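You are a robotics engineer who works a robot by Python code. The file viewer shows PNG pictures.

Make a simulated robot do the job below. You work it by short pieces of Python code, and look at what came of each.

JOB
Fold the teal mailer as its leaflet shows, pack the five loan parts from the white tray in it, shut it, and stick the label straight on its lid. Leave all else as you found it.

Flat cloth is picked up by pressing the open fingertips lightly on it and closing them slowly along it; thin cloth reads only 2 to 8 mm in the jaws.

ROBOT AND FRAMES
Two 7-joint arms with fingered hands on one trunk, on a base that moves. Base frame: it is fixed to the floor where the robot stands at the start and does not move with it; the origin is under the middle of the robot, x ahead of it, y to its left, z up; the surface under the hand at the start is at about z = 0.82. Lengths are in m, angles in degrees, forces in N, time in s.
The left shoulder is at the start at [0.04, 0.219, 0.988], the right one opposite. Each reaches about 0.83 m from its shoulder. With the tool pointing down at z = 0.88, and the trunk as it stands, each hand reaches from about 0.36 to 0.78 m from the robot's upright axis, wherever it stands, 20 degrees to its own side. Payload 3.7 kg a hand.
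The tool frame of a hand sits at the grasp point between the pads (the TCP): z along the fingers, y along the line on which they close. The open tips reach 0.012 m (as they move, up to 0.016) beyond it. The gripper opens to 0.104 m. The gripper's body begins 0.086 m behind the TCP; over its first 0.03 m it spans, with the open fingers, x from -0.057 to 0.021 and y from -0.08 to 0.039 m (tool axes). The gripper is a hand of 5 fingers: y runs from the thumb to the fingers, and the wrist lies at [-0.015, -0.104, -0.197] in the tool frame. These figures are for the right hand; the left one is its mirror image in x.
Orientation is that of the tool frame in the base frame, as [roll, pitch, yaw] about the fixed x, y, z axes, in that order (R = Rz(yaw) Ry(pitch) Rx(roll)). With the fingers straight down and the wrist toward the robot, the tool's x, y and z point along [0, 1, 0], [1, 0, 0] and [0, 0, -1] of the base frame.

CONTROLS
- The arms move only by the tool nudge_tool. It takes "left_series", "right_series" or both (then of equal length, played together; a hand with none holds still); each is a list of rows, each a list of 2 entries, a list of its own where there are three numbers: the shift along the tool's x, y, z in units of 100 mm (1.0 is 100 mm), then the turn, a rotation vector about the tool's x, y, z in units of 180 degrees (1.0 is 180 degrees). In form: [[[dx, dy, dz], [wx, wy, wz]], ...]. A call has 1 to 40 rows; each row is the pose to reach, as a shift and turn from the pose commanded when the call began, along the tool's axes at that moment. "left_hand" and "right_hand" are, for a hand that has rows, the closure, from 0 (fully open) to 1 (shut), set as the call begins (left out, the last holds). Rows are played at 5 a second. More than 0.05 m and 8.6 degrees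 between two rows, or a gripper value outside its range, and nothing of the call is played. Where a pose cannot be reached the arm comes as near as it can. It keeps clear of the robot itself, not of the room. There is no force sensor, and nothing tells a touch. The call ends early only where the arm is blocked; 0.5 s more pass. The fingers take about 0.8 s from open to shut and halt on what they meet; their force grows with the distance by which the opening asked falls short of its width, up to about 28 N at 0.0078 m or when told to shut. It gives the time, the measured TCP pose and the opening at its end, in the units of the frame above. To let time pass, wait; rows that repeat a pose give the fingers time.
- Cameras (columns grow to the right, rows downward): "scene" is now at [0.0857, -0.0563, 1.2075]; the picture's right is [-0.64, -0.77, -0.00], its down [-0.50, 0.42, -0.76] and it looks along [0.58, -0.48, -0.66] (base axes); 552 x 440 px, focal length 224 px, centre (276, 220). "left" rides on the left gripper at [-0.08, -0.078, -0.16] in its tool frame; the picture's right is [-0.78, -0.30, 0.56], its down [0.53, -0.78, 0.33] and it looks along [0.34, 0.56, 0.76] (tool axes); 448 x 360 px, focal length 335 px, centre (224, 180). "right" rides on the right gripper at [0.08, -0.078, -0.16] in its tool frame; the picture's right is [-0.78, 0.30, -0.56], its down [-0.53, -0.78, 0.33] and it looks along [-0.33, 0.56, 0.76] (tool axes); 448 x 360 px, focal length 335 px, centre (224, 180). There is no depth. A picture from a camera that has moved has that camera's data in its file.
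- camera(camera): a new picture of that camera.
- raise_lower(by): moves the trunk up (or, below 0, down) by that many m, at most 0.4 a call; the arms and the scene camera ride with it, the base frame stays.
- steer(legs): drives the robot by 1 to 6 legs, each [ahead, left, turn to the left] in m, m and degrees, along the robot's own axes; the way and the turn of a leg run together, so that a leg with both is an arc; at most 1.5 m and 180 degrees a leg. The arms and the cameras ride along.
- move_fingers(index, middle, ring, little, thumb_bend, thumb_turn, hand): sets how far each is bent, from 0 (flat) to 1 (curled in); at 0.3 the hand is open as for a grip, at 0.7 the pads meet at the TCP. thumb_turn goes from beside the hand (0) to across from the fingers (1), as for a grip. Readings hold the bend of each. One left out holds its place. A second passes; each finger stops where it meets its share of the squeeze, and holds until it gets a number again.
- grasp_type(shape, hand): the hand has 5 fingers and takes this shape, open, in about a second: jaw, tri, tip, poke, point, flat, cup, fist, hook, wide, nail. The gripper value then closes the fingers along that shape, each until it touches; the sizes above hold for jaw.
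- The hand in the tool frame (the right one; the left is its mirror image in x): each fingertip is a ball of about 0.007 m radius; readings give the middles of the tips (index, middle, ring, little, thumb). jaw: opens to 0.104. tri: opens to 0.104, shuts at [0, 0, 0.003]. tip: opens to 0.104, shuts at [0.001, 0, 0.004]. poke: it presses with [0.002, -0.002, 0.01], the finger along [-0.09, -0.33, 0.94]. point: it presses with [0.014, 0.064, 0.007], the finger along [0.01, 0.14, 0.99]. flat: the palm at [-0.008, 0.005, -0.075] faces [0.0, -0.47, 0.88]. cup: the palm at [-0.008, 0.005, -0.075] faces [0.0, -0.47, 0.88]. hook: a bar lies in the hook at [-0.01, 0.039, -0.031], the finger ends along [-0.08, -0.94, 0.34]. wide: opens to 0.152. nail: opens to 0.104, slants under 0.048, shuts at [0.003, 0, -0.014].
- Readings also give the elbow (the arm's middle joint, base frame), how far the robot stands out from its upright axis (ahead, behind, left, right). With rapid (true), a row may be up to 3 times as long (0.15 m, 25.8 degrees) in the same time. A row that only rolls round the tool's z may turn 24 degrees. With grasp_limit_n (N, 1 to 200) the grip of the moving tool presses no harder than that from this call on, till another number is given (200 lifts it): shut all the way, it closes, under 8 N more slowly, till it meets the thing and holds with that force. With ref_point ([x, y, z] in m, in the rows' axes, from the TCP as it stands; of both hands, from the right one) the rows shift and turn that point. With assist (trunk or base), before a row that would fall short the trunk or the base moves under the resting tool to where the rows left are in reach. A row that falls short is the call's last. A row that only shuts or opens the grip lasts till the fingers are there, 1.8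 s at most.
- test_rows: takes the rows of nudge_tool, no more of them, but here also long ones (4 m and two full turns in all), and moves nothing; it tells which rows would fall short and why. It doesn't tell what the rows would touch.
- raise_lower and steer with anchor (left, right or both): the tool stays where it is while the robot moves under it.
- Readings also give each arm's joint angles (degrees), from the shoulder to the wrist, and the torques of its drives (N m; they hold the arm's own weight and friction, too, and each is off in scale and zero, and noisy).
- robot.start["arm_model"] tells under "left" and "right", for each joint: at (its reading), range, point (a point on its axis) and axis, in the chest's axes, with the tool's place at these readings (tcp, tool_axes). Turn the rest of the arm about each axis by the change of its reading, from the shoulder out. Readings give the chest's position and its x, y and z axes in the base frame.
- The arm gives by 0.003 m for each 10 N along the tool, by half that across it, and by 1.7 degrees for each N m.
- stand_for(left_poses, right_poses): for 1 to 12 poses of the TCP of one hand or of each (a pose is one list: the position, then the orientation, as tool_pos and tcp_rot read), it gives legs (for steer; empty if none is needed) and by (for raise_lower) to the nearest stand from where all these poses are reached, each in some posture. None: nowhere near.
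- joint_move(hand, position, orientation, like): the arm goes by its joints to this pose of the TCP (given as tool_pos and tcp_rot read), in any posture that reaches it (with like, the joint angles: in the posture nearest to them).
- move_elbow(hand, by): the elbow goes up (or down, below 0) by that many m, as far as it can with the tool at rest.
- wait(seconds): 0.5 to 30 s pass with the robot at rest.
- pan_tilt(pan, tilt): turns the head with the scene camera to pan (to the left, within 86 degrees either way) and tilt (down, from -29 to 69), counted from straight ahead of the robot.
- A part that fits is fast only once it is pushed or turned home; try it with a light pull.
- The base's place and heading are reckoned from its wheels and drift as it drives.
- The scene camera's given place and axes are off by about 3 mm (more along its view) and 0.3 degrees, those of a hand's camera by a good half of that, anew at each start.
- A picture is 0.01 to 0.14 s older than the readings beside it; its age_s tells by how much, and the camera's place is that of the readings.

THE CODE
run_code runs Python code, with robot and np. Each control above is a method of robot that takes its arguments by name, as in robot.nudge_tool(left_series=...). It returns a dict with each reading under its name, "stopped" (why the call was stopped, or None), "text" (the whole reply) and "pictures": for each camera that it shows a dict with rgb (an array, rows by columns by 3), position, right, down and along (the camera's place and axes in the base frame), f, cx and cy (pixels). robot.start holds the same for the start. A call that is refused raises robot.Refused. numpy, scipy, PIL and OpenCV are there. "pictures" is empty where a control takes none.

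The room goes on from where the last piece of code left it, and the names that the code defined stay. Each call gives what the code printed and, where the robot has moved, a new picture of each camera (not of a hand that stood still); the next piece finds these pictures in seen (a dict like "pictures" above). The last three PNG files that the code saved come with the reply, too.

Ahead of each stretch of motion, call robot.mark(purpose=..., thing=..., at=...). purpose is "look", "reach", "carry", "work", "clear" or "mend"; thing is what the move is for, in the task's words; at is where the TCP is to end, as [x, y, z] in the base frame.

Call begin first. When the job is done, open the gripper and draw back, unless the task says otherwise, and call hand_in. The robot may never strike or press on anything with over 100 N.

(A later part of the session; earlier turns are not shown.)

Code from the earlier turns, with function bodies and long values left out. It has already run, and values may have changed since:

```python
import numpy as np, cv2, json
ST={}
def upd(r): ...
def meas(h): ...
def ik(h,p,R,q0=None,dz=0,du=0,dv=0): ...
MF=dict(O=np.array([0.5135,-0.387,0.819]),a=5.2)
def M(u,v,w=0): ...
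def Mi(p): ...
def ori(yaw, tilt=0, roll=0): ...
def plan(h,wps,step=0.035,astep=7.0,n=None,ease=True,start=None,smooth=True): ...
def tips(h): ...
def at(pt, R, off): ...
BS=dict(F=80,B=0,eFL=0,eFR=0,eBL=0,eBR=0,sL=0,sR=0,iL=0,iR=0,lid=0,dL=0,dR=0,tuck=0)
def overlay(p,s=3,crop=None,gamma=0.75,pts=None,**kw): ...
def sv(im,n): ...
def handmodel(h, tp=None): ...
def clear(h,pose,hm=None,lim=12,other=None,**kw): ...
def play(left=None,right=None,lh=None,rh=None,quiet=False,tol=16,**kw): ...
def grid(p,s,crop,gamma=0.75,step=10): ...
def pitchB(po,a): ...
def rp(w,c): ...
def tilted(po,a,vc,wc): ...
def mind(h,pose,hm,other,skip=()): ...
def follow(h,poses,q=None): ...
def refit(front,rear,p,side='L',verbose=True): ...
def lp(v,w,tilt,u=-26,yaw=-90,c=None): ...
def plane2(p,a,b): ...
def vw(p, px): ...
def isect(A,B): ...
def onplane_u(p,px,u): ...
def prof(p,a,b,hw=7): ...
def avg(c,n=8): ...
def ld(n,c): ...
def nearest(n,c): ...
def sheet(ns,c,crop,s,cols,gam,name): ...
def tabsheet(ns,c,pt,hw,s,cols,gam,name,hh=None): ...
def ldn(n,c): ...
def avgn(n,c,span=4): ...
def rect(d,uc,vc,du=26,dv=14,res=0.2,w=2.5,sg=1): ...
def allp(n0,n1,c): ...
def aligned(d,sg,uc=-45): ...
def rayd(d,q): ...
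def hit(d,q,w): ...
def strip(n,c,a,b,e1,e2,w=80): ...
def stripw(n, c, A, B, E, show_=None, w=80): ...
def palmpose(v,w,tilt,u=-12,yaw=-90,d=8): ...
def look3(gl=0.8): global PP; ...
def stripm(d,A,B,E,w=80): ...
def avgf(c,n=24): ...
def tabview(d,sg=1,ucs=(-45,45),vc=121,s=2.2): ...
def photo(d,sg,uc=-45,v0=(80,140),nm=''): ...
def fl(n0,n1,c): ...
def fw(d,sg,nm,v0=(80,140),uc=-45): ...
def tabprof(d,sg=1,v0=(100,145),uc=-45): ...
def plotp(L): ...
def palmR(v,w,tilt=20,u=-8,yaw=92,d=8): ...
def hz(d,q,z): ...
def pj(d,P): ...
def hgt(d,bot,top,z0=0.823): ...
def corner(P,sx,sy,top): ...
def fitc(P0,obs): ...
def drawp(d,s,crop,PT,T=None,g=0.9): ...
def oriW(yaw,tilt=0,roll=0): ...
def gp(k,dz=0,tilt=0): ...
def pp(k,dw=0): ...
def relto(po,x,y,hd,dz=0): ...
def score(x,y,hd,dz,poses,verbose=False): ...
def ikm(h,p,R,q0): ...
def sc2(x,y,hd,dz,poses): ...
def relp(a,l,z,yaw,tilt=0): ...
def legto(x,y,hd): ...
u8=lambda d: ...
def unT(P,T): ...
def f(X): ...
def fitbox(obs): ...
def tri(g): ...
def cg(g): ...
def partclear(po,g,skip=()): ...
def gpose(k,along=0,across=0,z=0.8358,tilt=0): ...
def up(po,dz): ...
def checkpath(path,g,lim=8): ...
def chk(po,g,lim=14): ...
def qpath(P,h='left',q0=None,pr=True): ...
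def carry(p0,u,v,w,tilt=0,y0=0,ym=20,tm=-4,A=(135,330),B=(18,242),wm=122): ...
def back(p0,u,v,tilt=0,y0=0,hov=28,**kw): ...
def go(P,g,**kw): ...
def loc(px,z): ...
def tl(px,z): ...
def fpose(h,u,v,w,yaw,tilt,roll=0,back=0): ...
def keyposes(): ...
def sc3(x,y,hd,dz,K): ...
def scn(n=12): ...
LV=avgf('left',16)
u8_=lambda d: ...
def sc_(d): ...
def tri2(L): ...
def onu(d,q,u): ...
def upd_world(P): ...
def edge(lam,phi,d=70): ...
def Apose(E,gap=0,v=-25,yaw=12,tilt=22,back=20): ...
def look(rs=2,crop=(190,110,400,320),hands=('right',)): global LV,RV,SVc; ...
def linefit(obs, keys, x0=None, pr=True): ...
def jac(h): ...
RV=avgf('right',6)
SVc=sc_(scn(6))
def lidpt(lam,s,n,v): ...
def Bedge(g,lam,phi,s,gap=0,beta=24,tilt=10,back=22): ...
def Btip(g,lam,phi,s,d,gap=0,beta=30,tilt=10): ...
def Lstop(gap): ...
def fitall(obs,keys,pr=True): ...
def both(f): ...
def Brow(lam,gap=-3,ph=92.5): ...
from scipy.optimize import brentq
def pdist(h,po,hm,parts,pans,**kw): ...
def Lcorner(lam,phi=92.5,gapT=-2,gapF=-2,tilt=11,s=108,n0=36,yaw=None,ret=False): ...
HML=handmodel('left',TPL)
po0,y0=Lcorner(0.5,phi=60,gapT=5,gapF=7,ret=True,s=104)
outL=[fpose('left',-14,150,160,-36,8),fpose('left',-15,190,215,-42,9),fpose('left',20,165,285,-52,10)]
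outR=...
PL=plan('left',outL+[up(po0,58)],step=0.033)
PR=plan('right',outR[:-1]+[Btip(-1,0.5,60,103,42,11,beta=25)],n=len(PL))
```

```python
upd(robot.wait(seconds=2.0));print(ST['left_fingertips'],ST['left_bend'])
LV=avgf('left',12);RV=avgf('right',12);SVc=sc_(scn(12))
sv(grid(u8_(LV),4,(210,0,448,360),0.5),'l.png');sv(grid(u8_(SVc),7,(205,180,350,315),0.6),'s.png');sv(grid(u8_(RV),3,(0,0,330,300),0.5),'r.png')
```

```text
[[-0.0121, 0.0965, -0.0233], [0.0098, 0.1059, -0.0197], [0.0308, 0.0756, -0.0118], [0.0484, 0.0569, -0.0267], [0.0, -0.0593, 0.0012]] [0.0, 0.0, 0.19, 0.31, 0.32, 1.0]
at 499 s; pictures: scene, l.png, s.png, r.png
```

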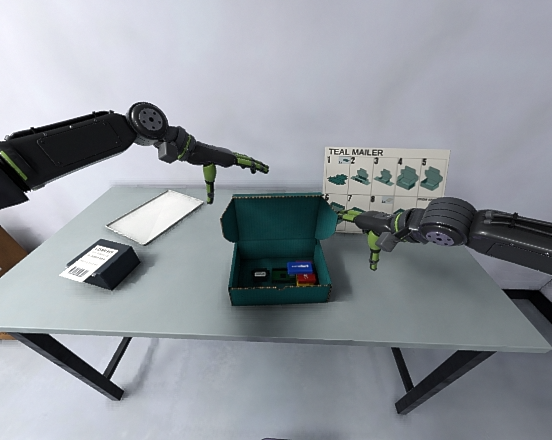

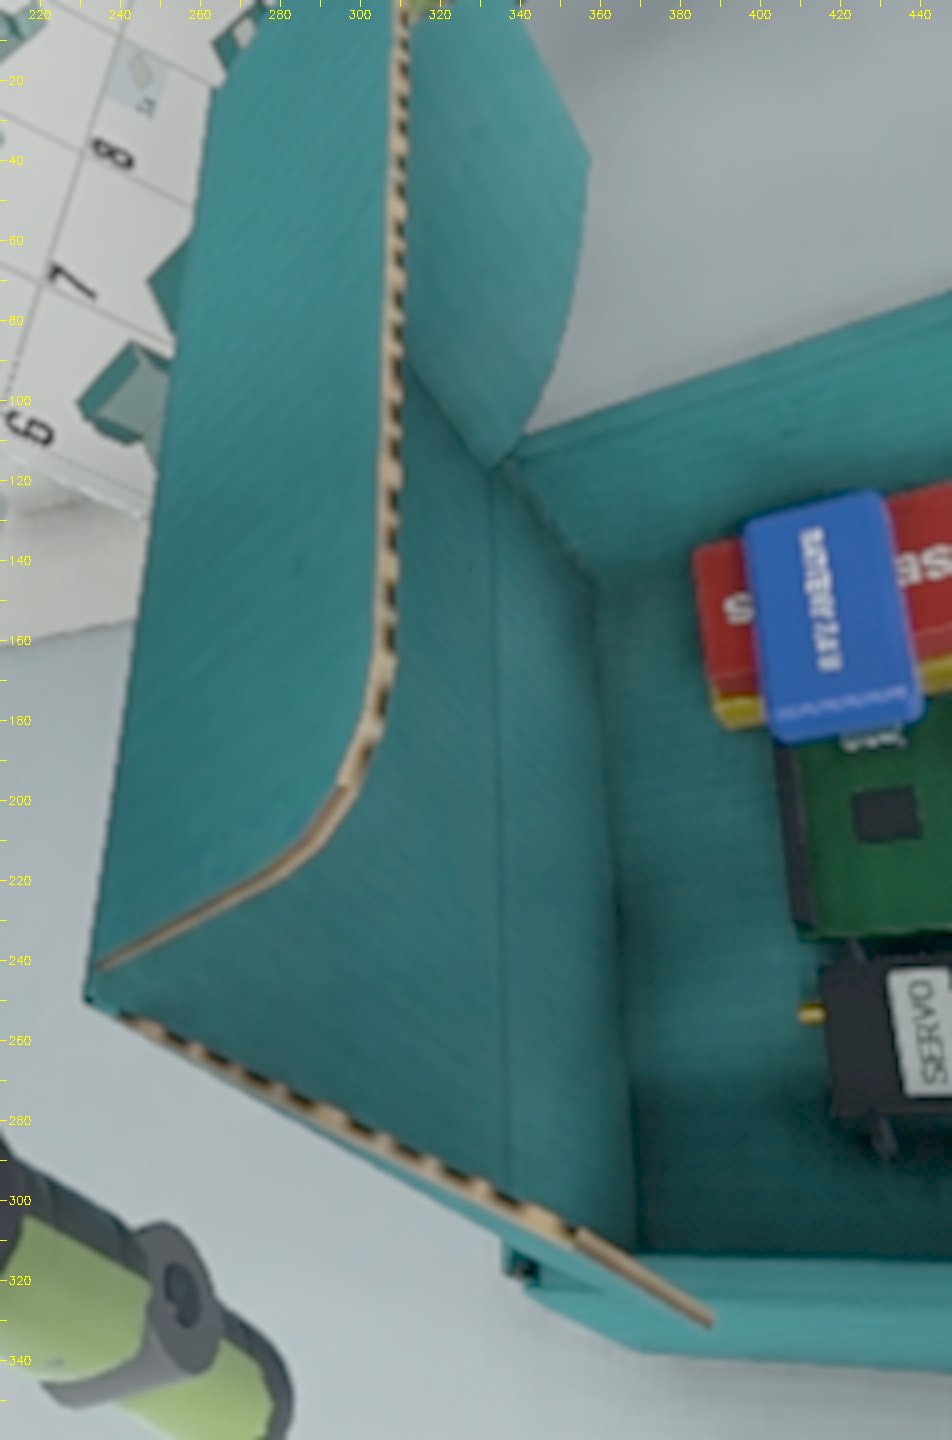

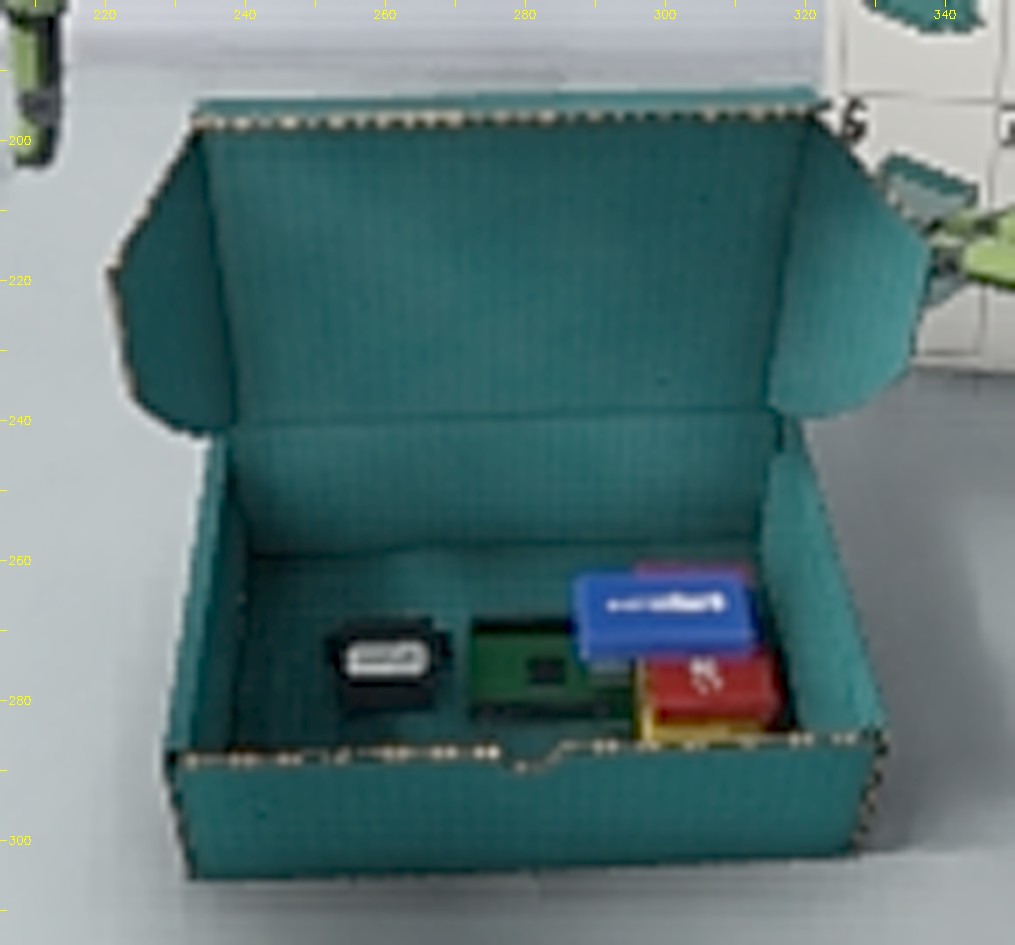

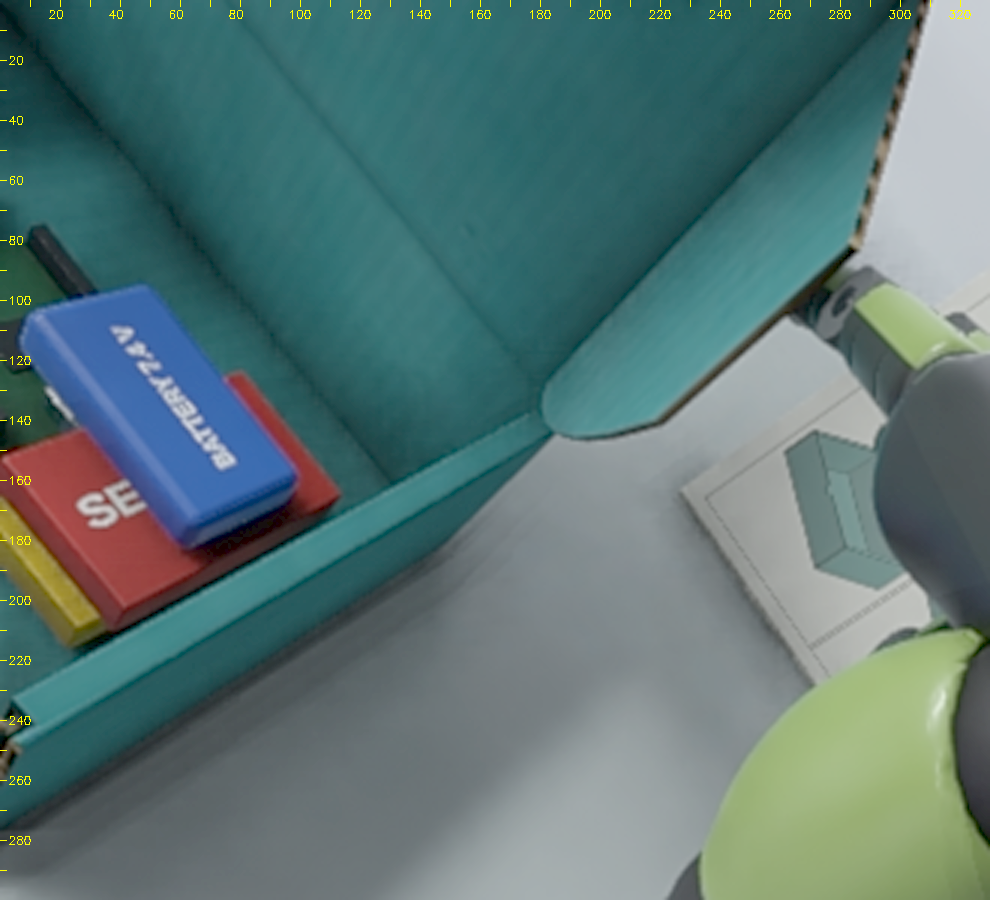

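```python
fitall([(RV,'dR',2,2,(285.5,81.5)),(RV,'dR',3,3,(220,139.5)),(LV,'dL',3,3,(388,330.5)),(LV,'dL',2,2,(354,309)),(LV,'lid',1,1,(233.5,249.5)),(LV,'tuck',3,4,(307,150)),(LV,'tuck',3,4,(310,50)),(SVc,'tuck',3,4,(255,197.3)),
 (RV,(83,-125.4,0),(147.5,182.5)),(RV,(83,-125.4,0),(-83,-125.4,0),(0,275)),(LV,(83,125.4,0),(370,337.5)),(LV,(83,125.4,0),(-83,125.4,0),(448,342.5)),(LV,'dR',3,3,(357.5,40)),(SVc,(-83.5,125.4,0),(232,305.5)),(SVc,(-83.5,-125.4,0),(328,302.3))],['du','dv','da','lid','dR','dL','tuck'])
print(MF)
upd(robot.move_fingers(hand='left',thumb_bend=0.48));print(ST['left_fingertips'],ST['left_bend'])
look(hands=('left','right'))
```

```text
{'du': -0.6, 'dv': -2.6, 'da': -1.5, 'lid': -1.4, 'dR': 57.9, 'dL': 65.7, 'tuck': 66.4} [ 2.1 -1.6 -1.2  2.1  2.8  0.9 -0.6 -0.1 -1.5 -0.8 -0.2 -0.3  1.4  1.6 -1.9  0.7 -2.7  1.1 -1.2  2.3 -0.7  1.8 -0.2  0.1 -0.9]
{'O': array([ 0.43975817, -0.47301976,  0.82      ]), 'a': np.float64(1.5436011182440033)}
[[-0.0121, 0.0965, -0.0233], [0.0098, 0.1059, -0.0197], [0.0325, 0.0862, -0.0156], [0.0503, 0.0641, -0.0286], [0.001, -0.0582, 0.0024]] [0.0, 0.0, 0.1, 0.22, 0.32, 1.0]
at 500 s; pictures: scene, s.png, r.png, l.png
```

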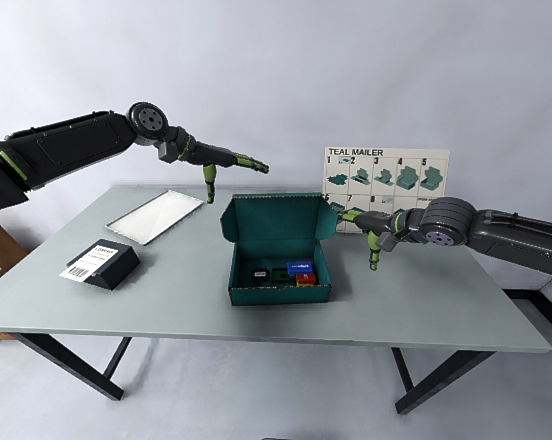

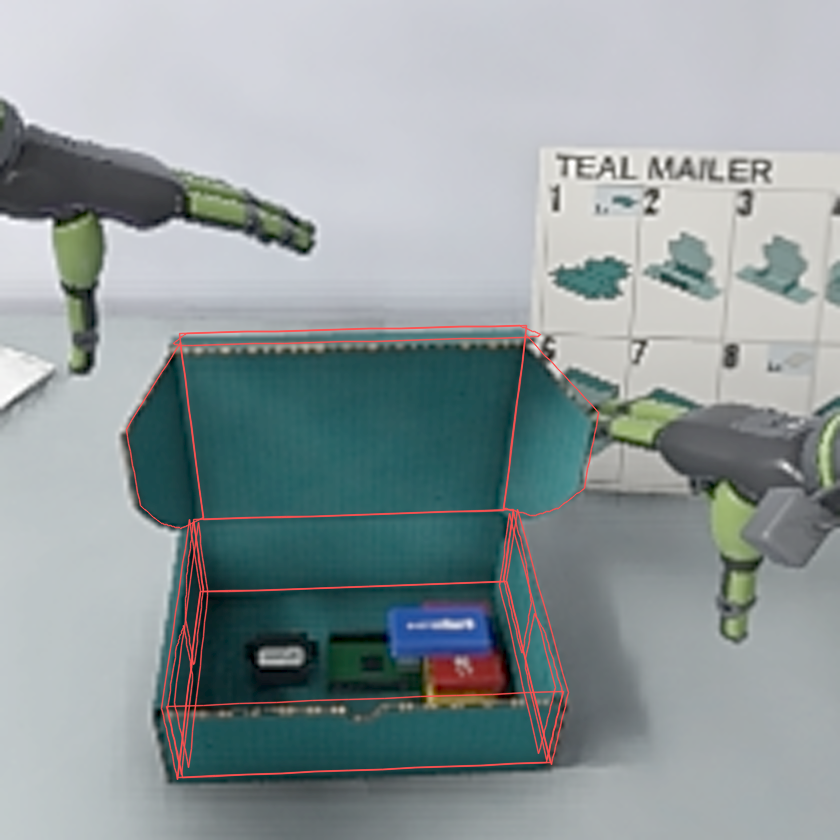

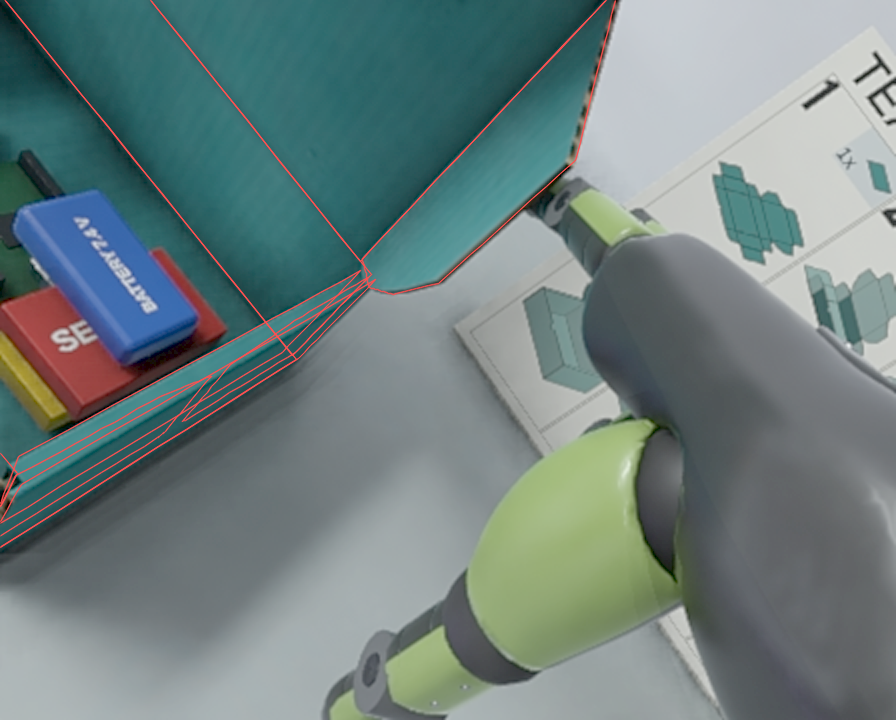

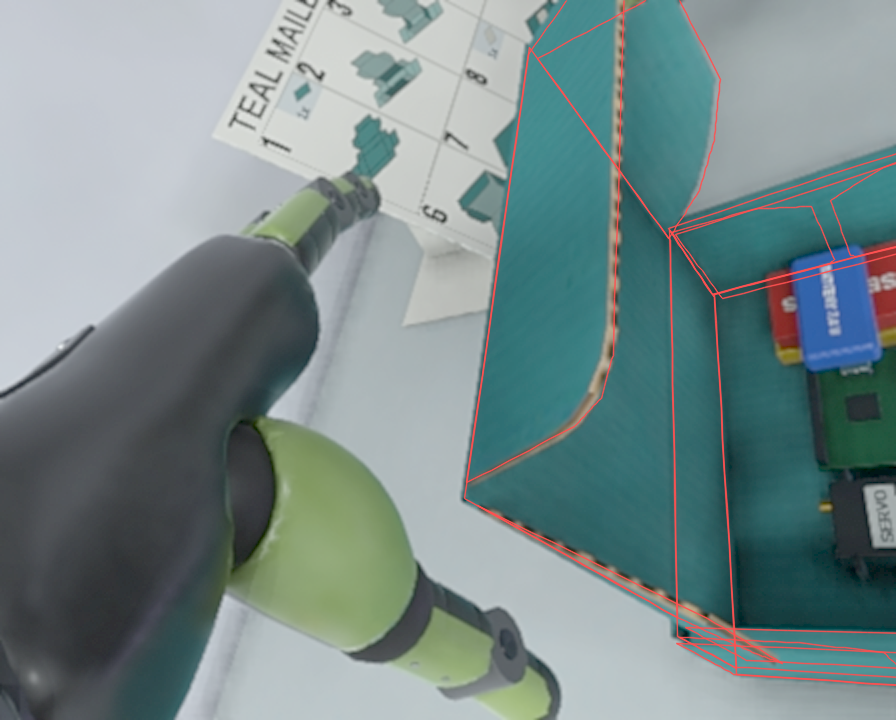

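```python
BS['lid']=-1.0
po0,y0=Lcorner(-1,phi=64,gapT=5,gapF=7,ret=True,s=104)
play(left=plan('left',[up(po0,36)],n=3),grasp_limit_n=200);print(ST['left_fingertips'],ST['left_bend'])
LV=avgf('left',6);sv(overlay(u8_(LV),2,None,0.5),'l.png')
```

```text
left M [ 72.6 111.8 230. ] err [-0.7  1.4  0.2] aerr 0.1 gap 0.1334 q [109.1, 43.1, -104.1, 80.3, 126.5, -48.0, -31.2] tq [13.24, -1.31, 8.0, -0.58, 0.41, 0.79, -0.17]
[[-0.0121, 0.0965, -0.0233], [0.0098, 0.1059, -0.0197], [0.033, 0.0978, -0.0236], [0.0532, 0.0745, -0.0346], [0.0008, -0.0492, 0.0047]] [0.0, 0.0, 0.0, 0.03, 0.32, 1.0]
at 501 s; pictures: scene, left, l.png
```

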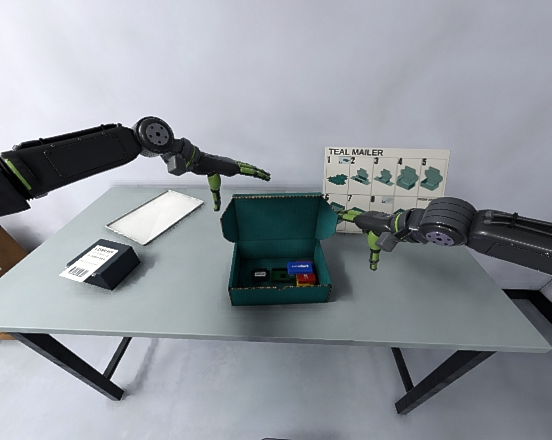

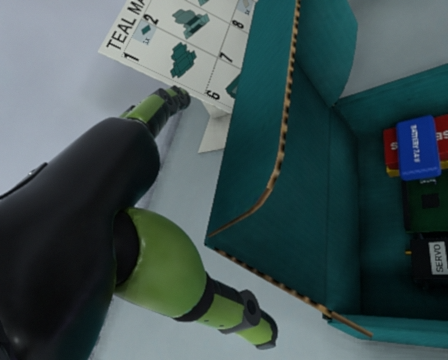

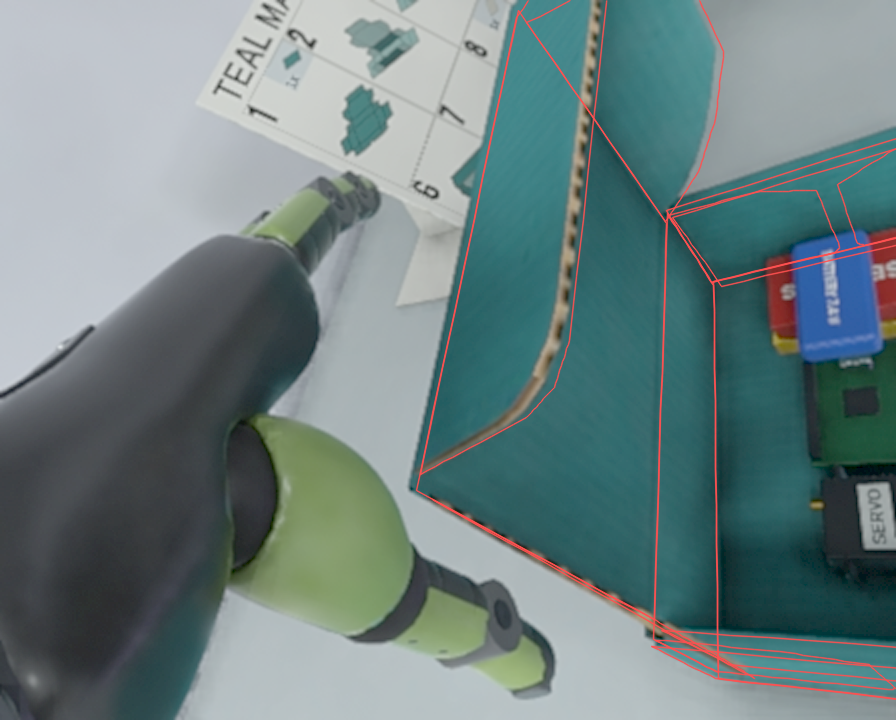

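```python
upd(robot.wait(seconds=1.0));print(ST['left_fingertips'],ST['left_bend'])
LV=avgf('left',6);sv(overlay(u8_(LV),2,None,0.5),'l.png')
```

```text
[[-0.0121, 0.0965, -0.0233], [0.0098, 0.1059, -0.0197], [0.033, 0.0978, -0.0236], [0.0533, 0.0761, -0.0363], [0.0021, -0.0489, 0.0046]] [0.0, 0.0, 0.0, 0.0, 0.32, 1.0]
at 502 s; pictures: scene, l.png
```

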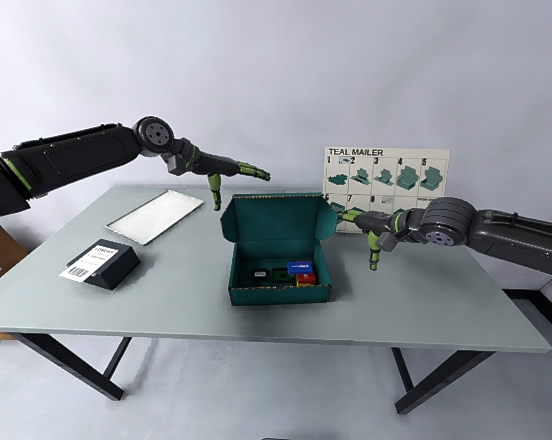

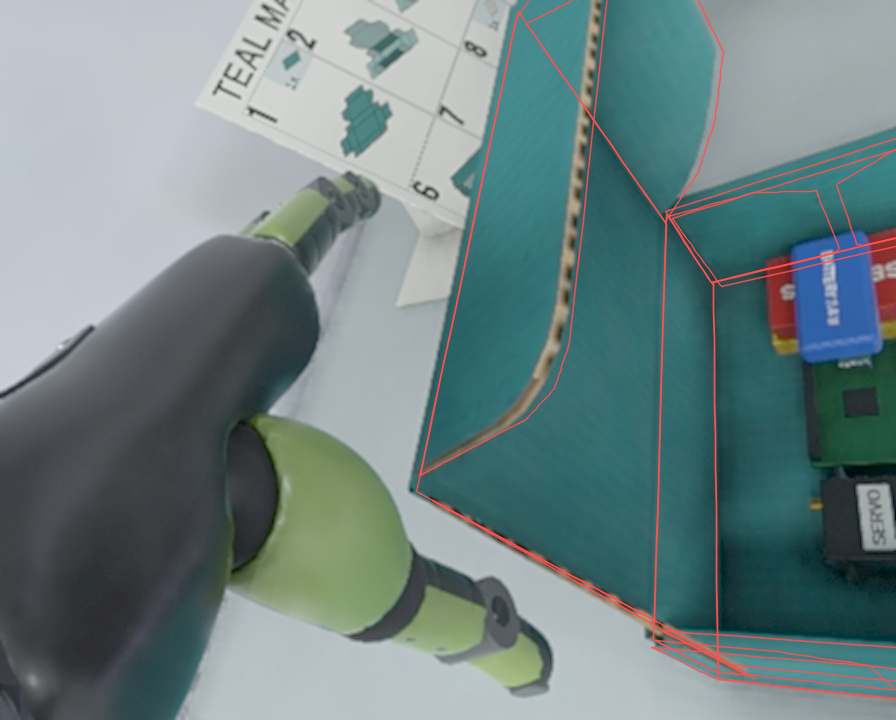

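```python
upd(robot.move_fingers(hand='left',thumb_bend=0.48,thumb_turn=1.0));print(ST['left_fingertips'],ST['left_bend'])
LV=avgf('left',6);sv(overlay(u8_(LV),2,None,0.5),'l.png')
```

```text
[[-0.0121, 0.0965, -0.0233], [0.0098, 0.1059, -0.0197], [0.033, 0.0978, -0.0236], [0.0533, 0.0761, -0.0363], [0.0023, -0.0481, 0.0039]] [0.0, 0.0, 0.0, 0.0, 0.32, 1.0]
at 503 s; pictures: scene, l.png
```

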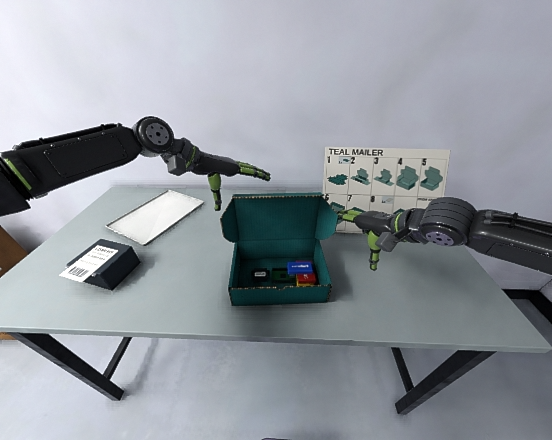

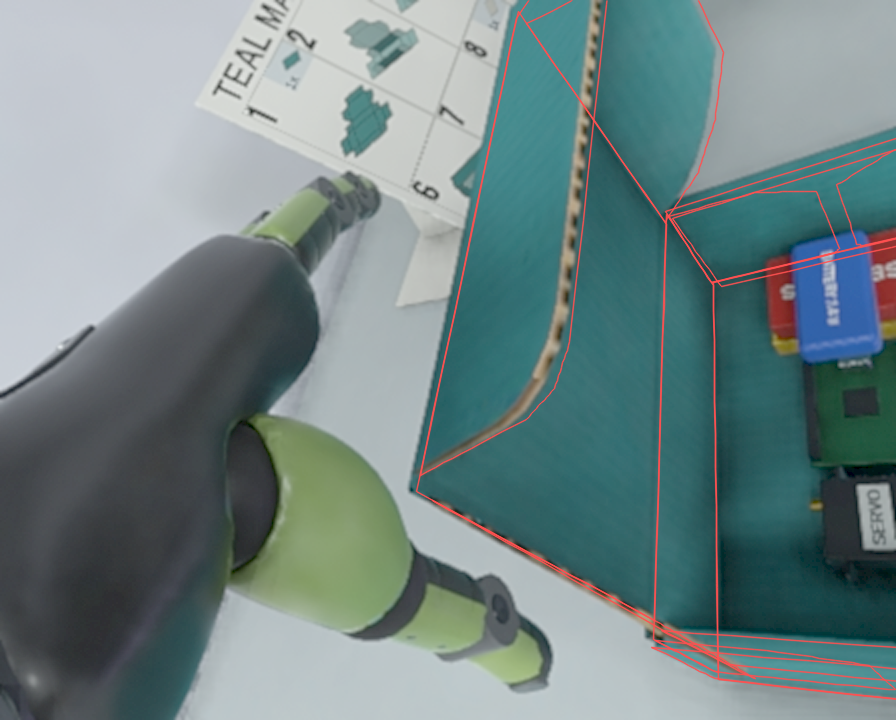

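```python
pm,Rm=meas('left')
def onx(d,q,x=0.0):
    o=Rm.T@(d['position']-pm);r=Rm.T@rayd(d,q);return ((o+r*(x/1000-o[0])/r[0])*1000).round(1)
for nm,q in[('tip',(262,331)),('IP',(240,311)),('MCP',(193,296)),('IP inner',(250,290)),('tip inner',(273,322))]: print(nm,onx(LV,q,1))
print(pj(LV,pm+Rm@np.array(ST['left_fingertips'][4])))
sv(grid(u8_(LV),5,(100,190,300,360),0.6),'l.png')
print(robot.test_rows(left_series=[[[0,0,0],[0,0,0]]])['text'])
```

```text
tip [  1.  -46.1  -2.5]
IP [  1.  -36.8 -17.4]
MCP [  1.  -32.  -50.8]
IP inner [  1.  -25.    0.2]
tip inner [  1.  -41.6  13.4]
[267.31518816 335.9855575 ]
every row is in reach
left fingertips at the last pose, as now bent (base frame): [[0.541, -0.445, 1.094], [0.565, -0.444, 1.092], [0.581, -0.425, 1.094], [0.588, -0.396, 1.102], [0.49, -0.319, 1.038]]
at 503 s; pictures: scene, l.png
```

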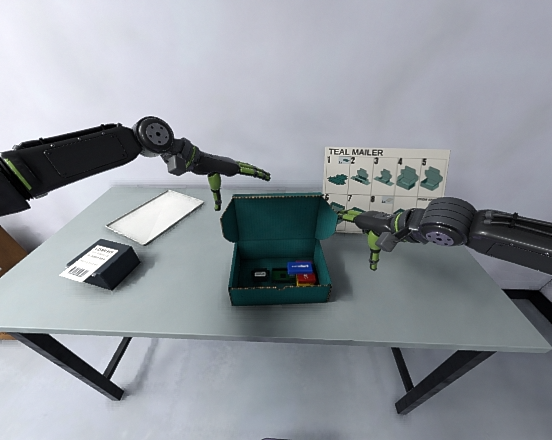

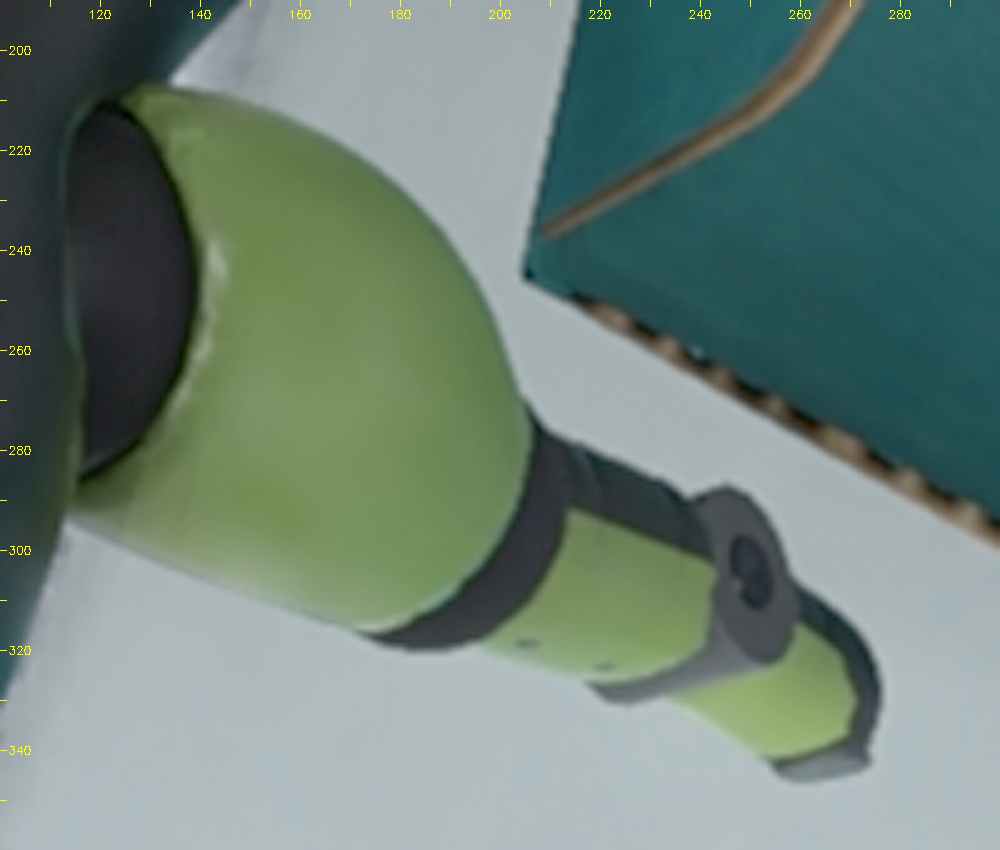

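```python
upd(robot.move_fingers(hand='left',thumb_bend=0.25));print(ST['left_fingertips'][4],ST['left_bend'])
upd(robot.move_fingers(hand='left',thumb_bend=0.48));print(ST['left_fingertips'],ST['left_bend'])
LV=avgf('left',6);sv(overlay(u8_(LV),2,None,0.5),'l.png')
```

```text
[0.0, -0.0629, 0.0004] [0.0, 0.0, 0.0, 0.0, 0.28, 1.0]
[[-0.0121, 0.0965, -0.0233], [0.0098, 0.1059, -0.0197], [0.033, 0.0978, -0.0236], [0.0533, 0.0761, -0.0363], [0.0019, -0.0504, 0.0032]] [0.0, 0.0, 0.0, 0.0, 0.32, 1.0]
at 505 s; pictures: scene, l.png
```

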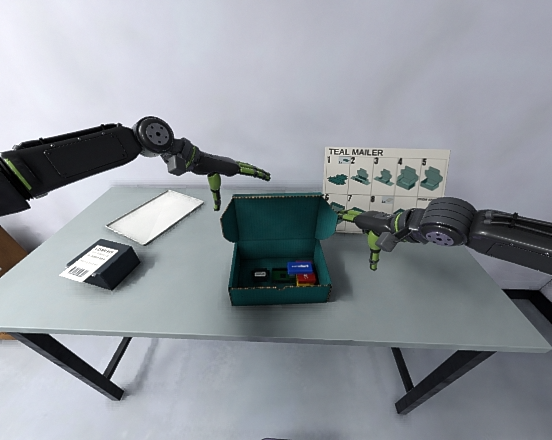

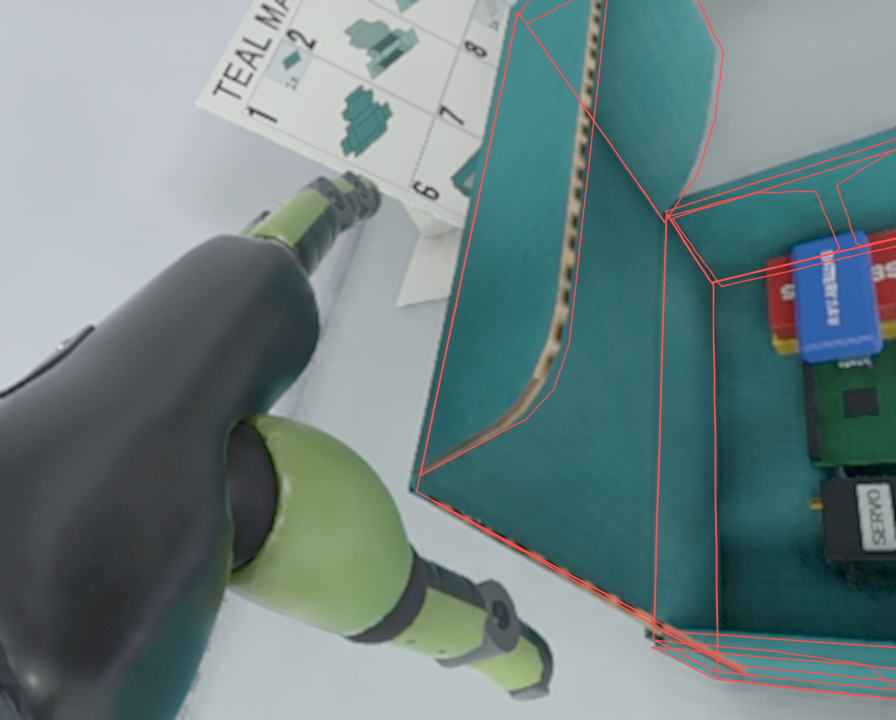

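```python
TPL=np.array(ST['left_fingertips']);TPL[4]=[0.002,-0.0495,0.0035]
n_,c_,r__=handmodel('left',TPL);keep=np.array([x!='th' for x in n_])
ch=[((-5,-32,-102),19),((-2,-31,-76),16),((1,-32,-51),11),((1,-35,-32),9),((1,-37.5,-19),9),((2,-49.5,3.5),7.8)]
ex=[(np.array(a)*(1-t)+np.array(b)*t,ra*(1-t)+rb*t,nm) for ((a,ra),(b,rb)),nm in zip(zip(ch[:-1],ch[1:]),['thb','thb','thp','th','tht']) for t in np.linspace(0,1,5)[1:]]
HML=([x for x in n_ if x!='th']+[e[2] for e in ex],np.vstack([c_[keep],[e[0] for e in ex]]),np.r_[r__[keep],[e[1] for e in ex]])
TIP_=np.array([0.001,-0.0375,-0.019])
def Lcorner(lam,phi=92.5,gapT=-2,gapF=-2,tilt=12,s=119,n0=37,ret=False):
    p=np.radians(phi);o=10.4+gapT;d=n0
    T=lidpt(lam,s,d*np.sin(p)-o*np.cos(p),113+d*np.cos(p)+o*np.sin(p))
    mk=lambda y:at(M(*T),ori(y,tilt),TIP_)
    y=-45.;f=lambda y:pdist('left',mk(y),HML,['idx','mid'],['lid','tuck'],lid=lam+0.5)-gapF
    while f(y-2)>0 and y>-110: y-=2
    yaw=brentq(f,y-2,y)
    return (mk(yaw),yaw) if ret else mk(yaw)
for tl_,ss in((12,119),(15,113)):
  for lam in(0,10,20,30,40,50,57):
    po,y=Lcorner(lam,ret=True,tilt=tl_,s=ss)
    print(tl_,lam,'yaw %.1f'%y,Mi(po[0]+po[1]@TPL[0]).round(0),Mi(po[0]+po[1]@TPL[4]).round(0),clear('left',po,HML,lim=7,lid=lam+.5,dL=93,dR=93))
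```

```text
12 0 yaw -62.1 [ 94.  -1. 231.] [ 42. 126. 174.] idx-lid -2, idx-tuck -2, thb-tuck -2, thb-dL 2, thp-dL -2, th-dL -2, tht-dL 0
12 10 yaw -63.5 [ 71.  -3. 222.] [ 23. 127. 166.] idx-lid -2, idx-tuck -2, thb-tuck -2, thb-dL 1, thp-dL -2, th-dL -2, tht-dL 0
12 20 yaw -66.8 [ 46.  -5. 211.] [  5. 127. 154.] idx-lid -2, idx-tuck -2, thb-tuck -1, thb-dL -1, thp-dL -3, th-dL -2, tht-dL 0
12 30 yaw -70.3 [ 22.  -7. 196.] [-11. 127. 139.] idx-lid -2, thb-lid 3, idx-tuck -1, thb-tuck -1, thb-dL -3, thp-dL -3, th-dL -2, tht-dL 1
12 40 yaw -71.1 [  7.  -8. 179.] [-24. 127. 122.] idx-lid -2, thb-lid -4, idx-tuck 6, thb-tuck -1, thb-dL -4, thp-dL -3, th-dL -2, tht-dL 1
12 50 yaw -71.2 [ -3.  -8. 159.] [-34. 127. 103.] idx-lid -2, thb-lid -6, thp-lid 6, thb-tuck -1, thb-dL -6, thp-dL -3, th-dL -2, tht-dL 1
12 57 yaw -70.7 [ -7.  -7. 145.] [-39. 127.  89.] idx-lid -2, thb-lid -5, thp-lid 5, thb-tuck 1, tht-eFL 5, thb-dL -5, thp-dL -3, th-dL -2, tht-dL 1, tht-sL 0, tht-iL 4
15 0 yaw -61.2 [ 95.   1. 231.] [ 43. 125. 168.] idx-lid -2, idx-tuck -2, thb-tuck 1, thb-dL 0, thp-dL -1, th-dL -2, tht-dL 0
15 10 yaw -63.2 [ 72.  -1. 223.] [ 24. 125. 159.] idx-lid -2, idx-tuck -2, thb-tuck 1, thb-dL -1, thp-dL -1, th-dL -2, tht-dL 0
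15 20 yaw -67.0 [ 47.  -3. 212.] [  7. 125. 148.] idx-lid -2, idx-tuck -2, thb-tuck 1, thb-dL -1, thp-dL -1, th-dL -2, tht-dL 0
15 30 yaw -71.8 [ 21.  -6. 198.] [ -7. 126. 134.] idx-lid -2, palm-lid 5, thb-lid 3, idx-tuck -1, palm-tuck 5, thb-tuck 1, thb-dL -2, thp-dL -2, th-dL -2, tht-dL 0
15 40 yaw -73.4 [  5.  -7. 181.] [-20. 126. 117.] idx-lid -2, palm-lid 6, thb-lid -2, idx-tuck 5, palm-tuck 6, thb-tuck 2, thb-dL -2, thp-dL -2, th-dL -2, tht-dL 0
15 50 yaw -74.6 [ -7.  -7. 162.] [-29. 126.  99.] idx-lid -2, thb-lid -3, thb-tuck 3, thb-dL -3, thp-dL -2, th-dL -2, tht-dL 0
15 57 yaw -75.2 [-13.  -8. 149.] [-33. 126.  85.] idx-lid -2, thb-lid -3, thp-lid 6, thb-tuck 6, tht-eFL 1, thb-dL -3, thp-dL -2, th-dL -2, tht-dL 0, tht-sL -3, tht-iL 1
at 505 s; pictures: none, as the robot has not moved
```

```python
for tl_,ss in((20,101),(24,92),(27,85)):
  for lam in(0,10,20,30,40,48):
    po,y=Lcorner(lam,ret=True,tilt=tl_,s=ss,n0=38)
    print(tl_,lam,'yaw %.1f'%y,Mi(po[0]+po[1]@TPL[0]).round(0),Mi(po[0]+po[1]@TPL[4]).round(0),clear('left',po,HML,lim=7,lid=lam+.5,dL=93,dR=93))
```

```text
20 0 yaw -56.7 [101.   9. 230.] [ 43. 123. 155.] idx-lid -2, mid-lid 7, idx-tuck -2, palm-tuck -1, mid-tuck 7, thb-dL 1, thp-dL 0, th-dL -2, tht-dL -0
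20 10 yaw -58.6 [ 81.   7. 222.] [ 26. 123. 147.] idx-lid -2, palm-lid 6, idx-tuck -2, palm-tuck 1, thb-tuck 7, thb-dL 1, thp-dL 0, th-dL -2, tht-dL -0
20 20 yaw -63.7 [ 55.   2. 211.] [ 11. 123. 136.] idx-lid -2, palm-lid 1, idx-tuck -2, palm-tuck -0, thb-dL 1, thp-dL 0, th-dL -2, tht-dL -0
20 30 yaw -72.8 [ 23.  -3. 198.] [ -2. 123. 123.] idx-lid -2, palm-lid -1, idx-tuck -2, palm-tuck -1, thb-dL 1, thp-dL 0, th-dL -2, tht-dL -0
20 40 yaw -76.5 [  4.  -4. 182.] [-12. 123. 107.] idx-lid -2, palm-lid 3, thb-lid 3, idx-tuck 5, palm-tuck 3, thb-dL 1, thp-dL -0, th-dL -2, tht-dL -0
20 48 yaw -78.9 [ -7.  -5. 168.] [-18. 123.  93.] idx-lid -2, thb-lid 2, thb-dL 1, thp-dL -0, th-dL -2, tht-dL -0, tht-sL 5, tht-iL 6
24 0 yaw -46.1 [118.  24. 230.] [ 43. 122. 146.] idx-lid -0, palm-lid 5, mid-lid 5, idx-tuck -2, palm-tuck -9, mid-tuck 5, thb-dL 2, thp-dL 1, th-dL -2, tht-dL -1
24 10 yaw -48.5 [ 99.  21. 222.] [ 28. 122. 138.] idx-lid -2, palm-lid -0, mid-lid 4, idx-tuck -2, palm-tuck -5, mid-tuck 4, thb-dL 2, thp-dL 1, th-dL -2, tht-dL -1
24 20 yaw -54.2 [ 75.  14. 211.] [ 14. 122. 127.] idx-lid -2, palm-lid -5, idx-tuck -2, palm-tuck -5, palm-dL 5, thb-dL 2, thp-dL 1, th-dL -2, tht-dL -1
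24 30 yaw -71.7 [ 28.   1. 198.] [  3. 122. 115.] idx-lid -2, palm-lid -5, idx-tuck -2, palm-tuck -5, palm-dL 4, thb-dL 3, thp-dL 1, th-dL -2, tht-dL -1
24 40 yaw -79.5 [  3.  -1. 184.] [ -6. 122. 100.] idx-lid -2, palm-lid 2, idx-tuck 5, palm-tuck 2, palm-dL 5, thb-dL 3, thp-dL 1, th-dL -2, tht-dL -1
24 48 yaw -83.0 [-10.  -2. 171.] [-11. 122.  87.] idx-lid -2, thb-lid 6, thb-dL 3, thp-dL 1, th-dL -2, tht-dL -1, tht-sL -1, tht-iL -0
Traceback (most recent call last):
  File "code335", line 3, in <module>
    po,y=Lcorner(lam,ret=True,tilt=tl_,s=ss,n0=38)
         ~~~~~~~^^^^^^^^^^^^^^^^^^^^^^^^^^^^^^^^^^
  File "code334", line 13, in Lcorner
    yaw=brentq(f,y-2,y)
ValueError: f(a) and f(b) must have different signs
at 505 s; pictures: none, as the robot has not moved
```

```python
pm,Rm=meas('left');LV=avgf('left',2)
print('now IP',onx(LV,(250,304.5),-7),' jaw93 IP',onx(LV,(258,322),-7),'MCP',onx(LV,(205,312),0),' jaw62 IP',onx(LV,(255,307),-7),'MCP',onx(LV,(204,312),0),'jaw33',onx(LV,(248,290),-7))
def jawmodel(g):
    y=g/2000+0.007;T=np.array([[-0.006,y,0.004],[0.011,y,0.0045],[0.028,y+0.001,0.0005],[0.043,y-0.002,-0.017],[0,-y-0.001,0.003]]);return T,handmodel('left',T)
TJ,HJ=jawmodel(78)
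def Lcorner(lam,phi=92.5,gapT=-2,gapF=-2,tilt=22,s=112,n0=38,roll=None,ret=False):
    p=np.radians(phi);o=9.2+gapT;d=n0
    if roll is None: roll=np.interp(lam,[0,30,57],[18,8,0])
    T=lidpt(lam,s,d*np.sin(p)-o*np.cos(p),113+d*np.cos(p)+o*np.sin(p))
    mk=lambda y:at(M(*T),ori(y,tilt,roll),TJ[4])
    y=-20.;f=lambda y:pdist('left',mk(y),HJ,['idx','mid','ring'],['lid','tuck'],lid=lam+0.5)-gapF
    while f(y-2)>0 and y>-120: y-=2
    yaw=brentq(f,y-2,y)
    return (mk(yaw),yaw) if ret else mk(yaw)
for tl_,ss in((16,120),(22,114)):
  for lam in(0,10,20,30,40,48,57):
    try: po,y=Lcorner(lam,ret=True,tilt=tl_,s=ss)
    except Exception as e: print(lam,'x');continue
    q,e,a=ik('left',*po)
    print(tl_,lam,'yaw %.1f'%y,Mi(po[0]+po[1]@TJ[0]).round(0),Mi(po[0]+po[1]@TJ[4]).round(0),'wr',Mi(po[0]+po[1]@[0.015,-0.104,-0.197]).round(0),clear('left',po,HJ,lim=7,lid=lam+.5,dL=93,dR=93),round(e))
```

```text
now IP [ -7.  -37.4 -21.1]  jaw93 IP [ -7.  -45.2 -19.3] MCP [  0.  -38.9 -47. ]  jaw62 IP [ -7.  -38.4 -17.2] MCP [  0.  -38.9 -47.6] jaw33 [ -7.  -30.3 -18.2]
16 0 yaw -51.6 [ 96.  45. 222.] [ 44. 119. 199.] wr [-61. 174. 371.] idx-lid -2, idx-tuck -2, th-tuck -6, th-dL -2 0
16 10 yaw -55.6 [ 70.  41. 214.] [ 24. 119. 191.] wr [-68. 188. 365.] idx-lid -2, idx-tuck -2, th-tuck -5, th-dL -2 0
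16 20 yaw -61.0 [ 44.  37. 203.] [  5. 119. 179.] wr [-69. 203. 355.] idx-lid -2, idx-tuck -2, th-tuck 2, th-dL -2 0
16 30 yaw -61.8 [ 26.  37. 188.] [-11. 119. 164.] wr [-74. 209. 341.] idx-lid -2, idx-tuck 6, th-tuck 6, th-dL -2 0
16 40 yaw -61.5 [ 13.  37. 171.] [-24. 119. 147.] wr [-79. 214. 324.] idx-lid -2, th-dL -2 0
16 48 yaw -60.3 [  7.  38. 156.] [-33. 119. 131.] wr [-82. 217. 308.] idx-lid -2, th-lid 5, th-dL -2 0
16 57 yaw -57.1 [  4.  40. 137.] [-39. 119. 113.] wr [-86. 219. 289.] idx-lid -2, mid-lid 5, th-lid 4, th-dL -2 0
22 0 yaw -50.4 [ 95.  48. 226.] [ 44. 119. 194.] wr [-73. 185. 353.] idx-lid -2, idx-tuck -2, th-tuck 1, th-dL -2 0
22 10 yaw -54.9 [ 70.  44. 218.] [ 25. 119. 185.] wr [-78. 202. 347.] idx-lid -2, idx-tuck -2, th-tuck -1, th-dL -2 0
22 20 yaw -61.3 [ 44.  39. 206.] [  7. 119. 174.] wr [-75. 219. 337.] idx-lid -2, idx-tuck -2, th-tuck 5, th-dL -2 0
22 30 yaw -64.6 [ 24.  38. 192.] [ -8. 119. 159.] wr [-75. 228. 323.] idx-lid -2, idx-tuck 4, th-dL -2 0
22 40 yaw -66.0 [ 10.  37. 176.] [-20. 119. 142.] wr [-75. 234. 307.] idx-lid -2, th-dL -2 0
22 48 yaw -66.5 [  1.  37. 161.] [-28. 119. 127.] wr [-74. 238. 292.] idx-lid -2, th-dL -2 0
22 57 yaw -66.2 [ -5.  37. 143.] [-34. 119. 109.] wr [-72. 241. 274.] idx-lid -2, mid-lid 6, th-dL -2 0
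at 505 s; pictures: none, as the robot has not moved
```

```python
def Lcorner(lam,phi=92.5,gapT=-2,gapF=-2,tilt=12,roll=0,s=119,n0=38,ret=False):
    p=np.radians(phi);o=10.4+gapT;d=n0
    T=lidpt(lam,s,d*np.sin(p)-o*np.cos(p),113+d*np.cos(p)+o*np.sin(p))
    mk=lambda y:at(M(*T),ori(y,tilt,roll),TIP_)
    y=-35.;f=lambda y:pdist('left',mk(y),HML,['idx','mid'],['lid','tuck'],lid=lam+0.5)-gapF
    while f(y-2)>0 and y>-110: y-=2
    yaw=brentq(f,y-2,y)
    return (mk(yaw),yaw) if ret else mk(yaw)
for tl_,ro,ss in((18,-15,112),(22,-15,106),(18,-28,115),(23,-28,108)):
  for lam in(20,30,40,50):
    try: po,y=Lcorner(lam,ret=True,tilt=tl_,s=ss,roll=ro)
    except Exception as e: print(lam,'x');continue
    q,e,a=ik('left',*po)
    print(tl_,ro,lam,'yaw %.1f'%y,Mi(po[0]+po[1]@TPL[0]).round(0),Mi(po[0]+po[1]@TPL[4]).round(0),clear('left',po,HML,lim=7,lid=lam+.5,dL=93,dR=93),'q4 %.0f e%.0f'%(q[3],e))
```

```text
18 -15 20 yaw -71.1 [ 37.  -2. 220.] [  2. 123. 147.] idx-lid -2, idx-tuck -0, thb-dL 2, thp-dL 0, th-dL -2, tht-dL -0 q4 82 e0
18 -15 30 yaw -74.1 [ 16.  -4. 206.] [-13. 123. 133.] idx-lid -2, thb-lid 4, idx-tuck 4, thb-dL 2, thp-dL 0, th-dL -2, tht-dL -0 q4 84 e0
18 -15 40 yaw -76.8 [ -2.  -5. 189.] [-25. 123. 116.] idx-lid -2, thb-lid 2, thb-dL 1, thp-dL 0, th-dL -2, tht-dL -0 q4 86 e0
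18 -15 50 yaw -79.5 [-17.  -5. 171.] [-34. 123.  98.] idx-lid -2, thb-lid 1, thp-lid 6, thb-dL 1, thp-dL -0, th-dL -2, tht-dL -0 q4 86 e0
22 -15 20 yaw -72.1 [ 36.   1. 223.] [  4. 121. 141.] idx-lid -2, palm-lid 6, idx-tuck -1, palm-tuck 6, thb-dL 4, thp-dL 1, th-dL -2, tht-dL -1 q4 81 e0
22 -15 30 yaw -76.0 [ 14.  -1. 209.] [ -9. 121. 127.] idx-lid -2, idx-tuck 3, thb-dL 4, thp-dL 1, th-dL -2, tht-dL -1 q4 83 e0
22 -15 40 yaw -79.8 [ -5.  -2. 193.] [-21. 122. 111.] idx-lid -2, thb-lid 5, thb-dL 3, thp-dL 1, th-dL -2, tht-dL -1 q4 83 e0
22 -15 50 yaw -84.0 [-23.  -2. 175.] [-29. 122.  93.] idx-lid -2, thb-lid 3, thb-dL 2, thp-dL 0, th-dL -2, tht-dL -0, tht-sL 5, tht-iL 6 q4 82 e0
18 -28 20 yaw -72.3 [ 36.  -2. 225.] [ -4. 122. 151.] idx-lid -2, thb-lid 6, idx-tuck 1, thb-dL 3, thp-dL 1, th-dL -2, tht-dL -1 q4 69 e0
18 -28 30 yaw -75.5 [ 13.  -3. 211.] [-19. 122. 137.] idx-lid -2, thb-lid 4, idx-tuck 4, thb-dL 2, thp-dL 0, th-dL -2, tht-dL -0 q4 72 e0
18 -28 40 yaw -78.5 [ -6.  -4. 194.] [-32. 123. 120.] idx-lid -2, mid-lid 7, thb-lid 2, thp-lid 6, thb-dL 1, thp-dL 0, th-dL -2, tht-dL -0 q4 73 e0
18 -28 50 yaw -81.6 [-22.  -5. 175.] [-41. 123. 101.] idx-lid -2, mid-lid 3, thb-lid 1, thp-lid 5, thb-dL 0, thp-dL -0, th-dL -2, tht-dL -0 q4 73 e0
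23 -28 20 yaw -73.5 [ 34.   2. 229.] [ -1. 120. 144.] idx-lid -2, idx-tuck -2, thb-dL 5, thp-dL 2, th-dL -2, tht-dL -1 q4 68 e0
23 -28 30 yaw -77.9 [ 11.   1. 215.] [-15. 121. 130.] idx-lid -2, thb-lid 6, idx-tuck 0, thb-dL 4, thp-dL 1, th-dL -2, tht-dL -1 q4 69 e0
23 -28 40 yaw -82.3 [-10.   0. 199.] [-27. 122. 114.] idx-lid -2, thb-lid 4, idx-tuck 2, thb-dL 3, thp-dL 1, th-dL -2, tht-dL -1 q4 68 e0
23 -28 50 yaw -87.4 [-29.  -0. 181.] [-35. 122.  96.] idx-lid -2, mid-lid 3, thb-lid 2, thp-lid 5, idx-tuck 3, thb-dL 1, thp-dL 0, th-dL -2, tht-dL -0 q4 67 e0
at 505 s; pictures: none, as the robot has not moved
```

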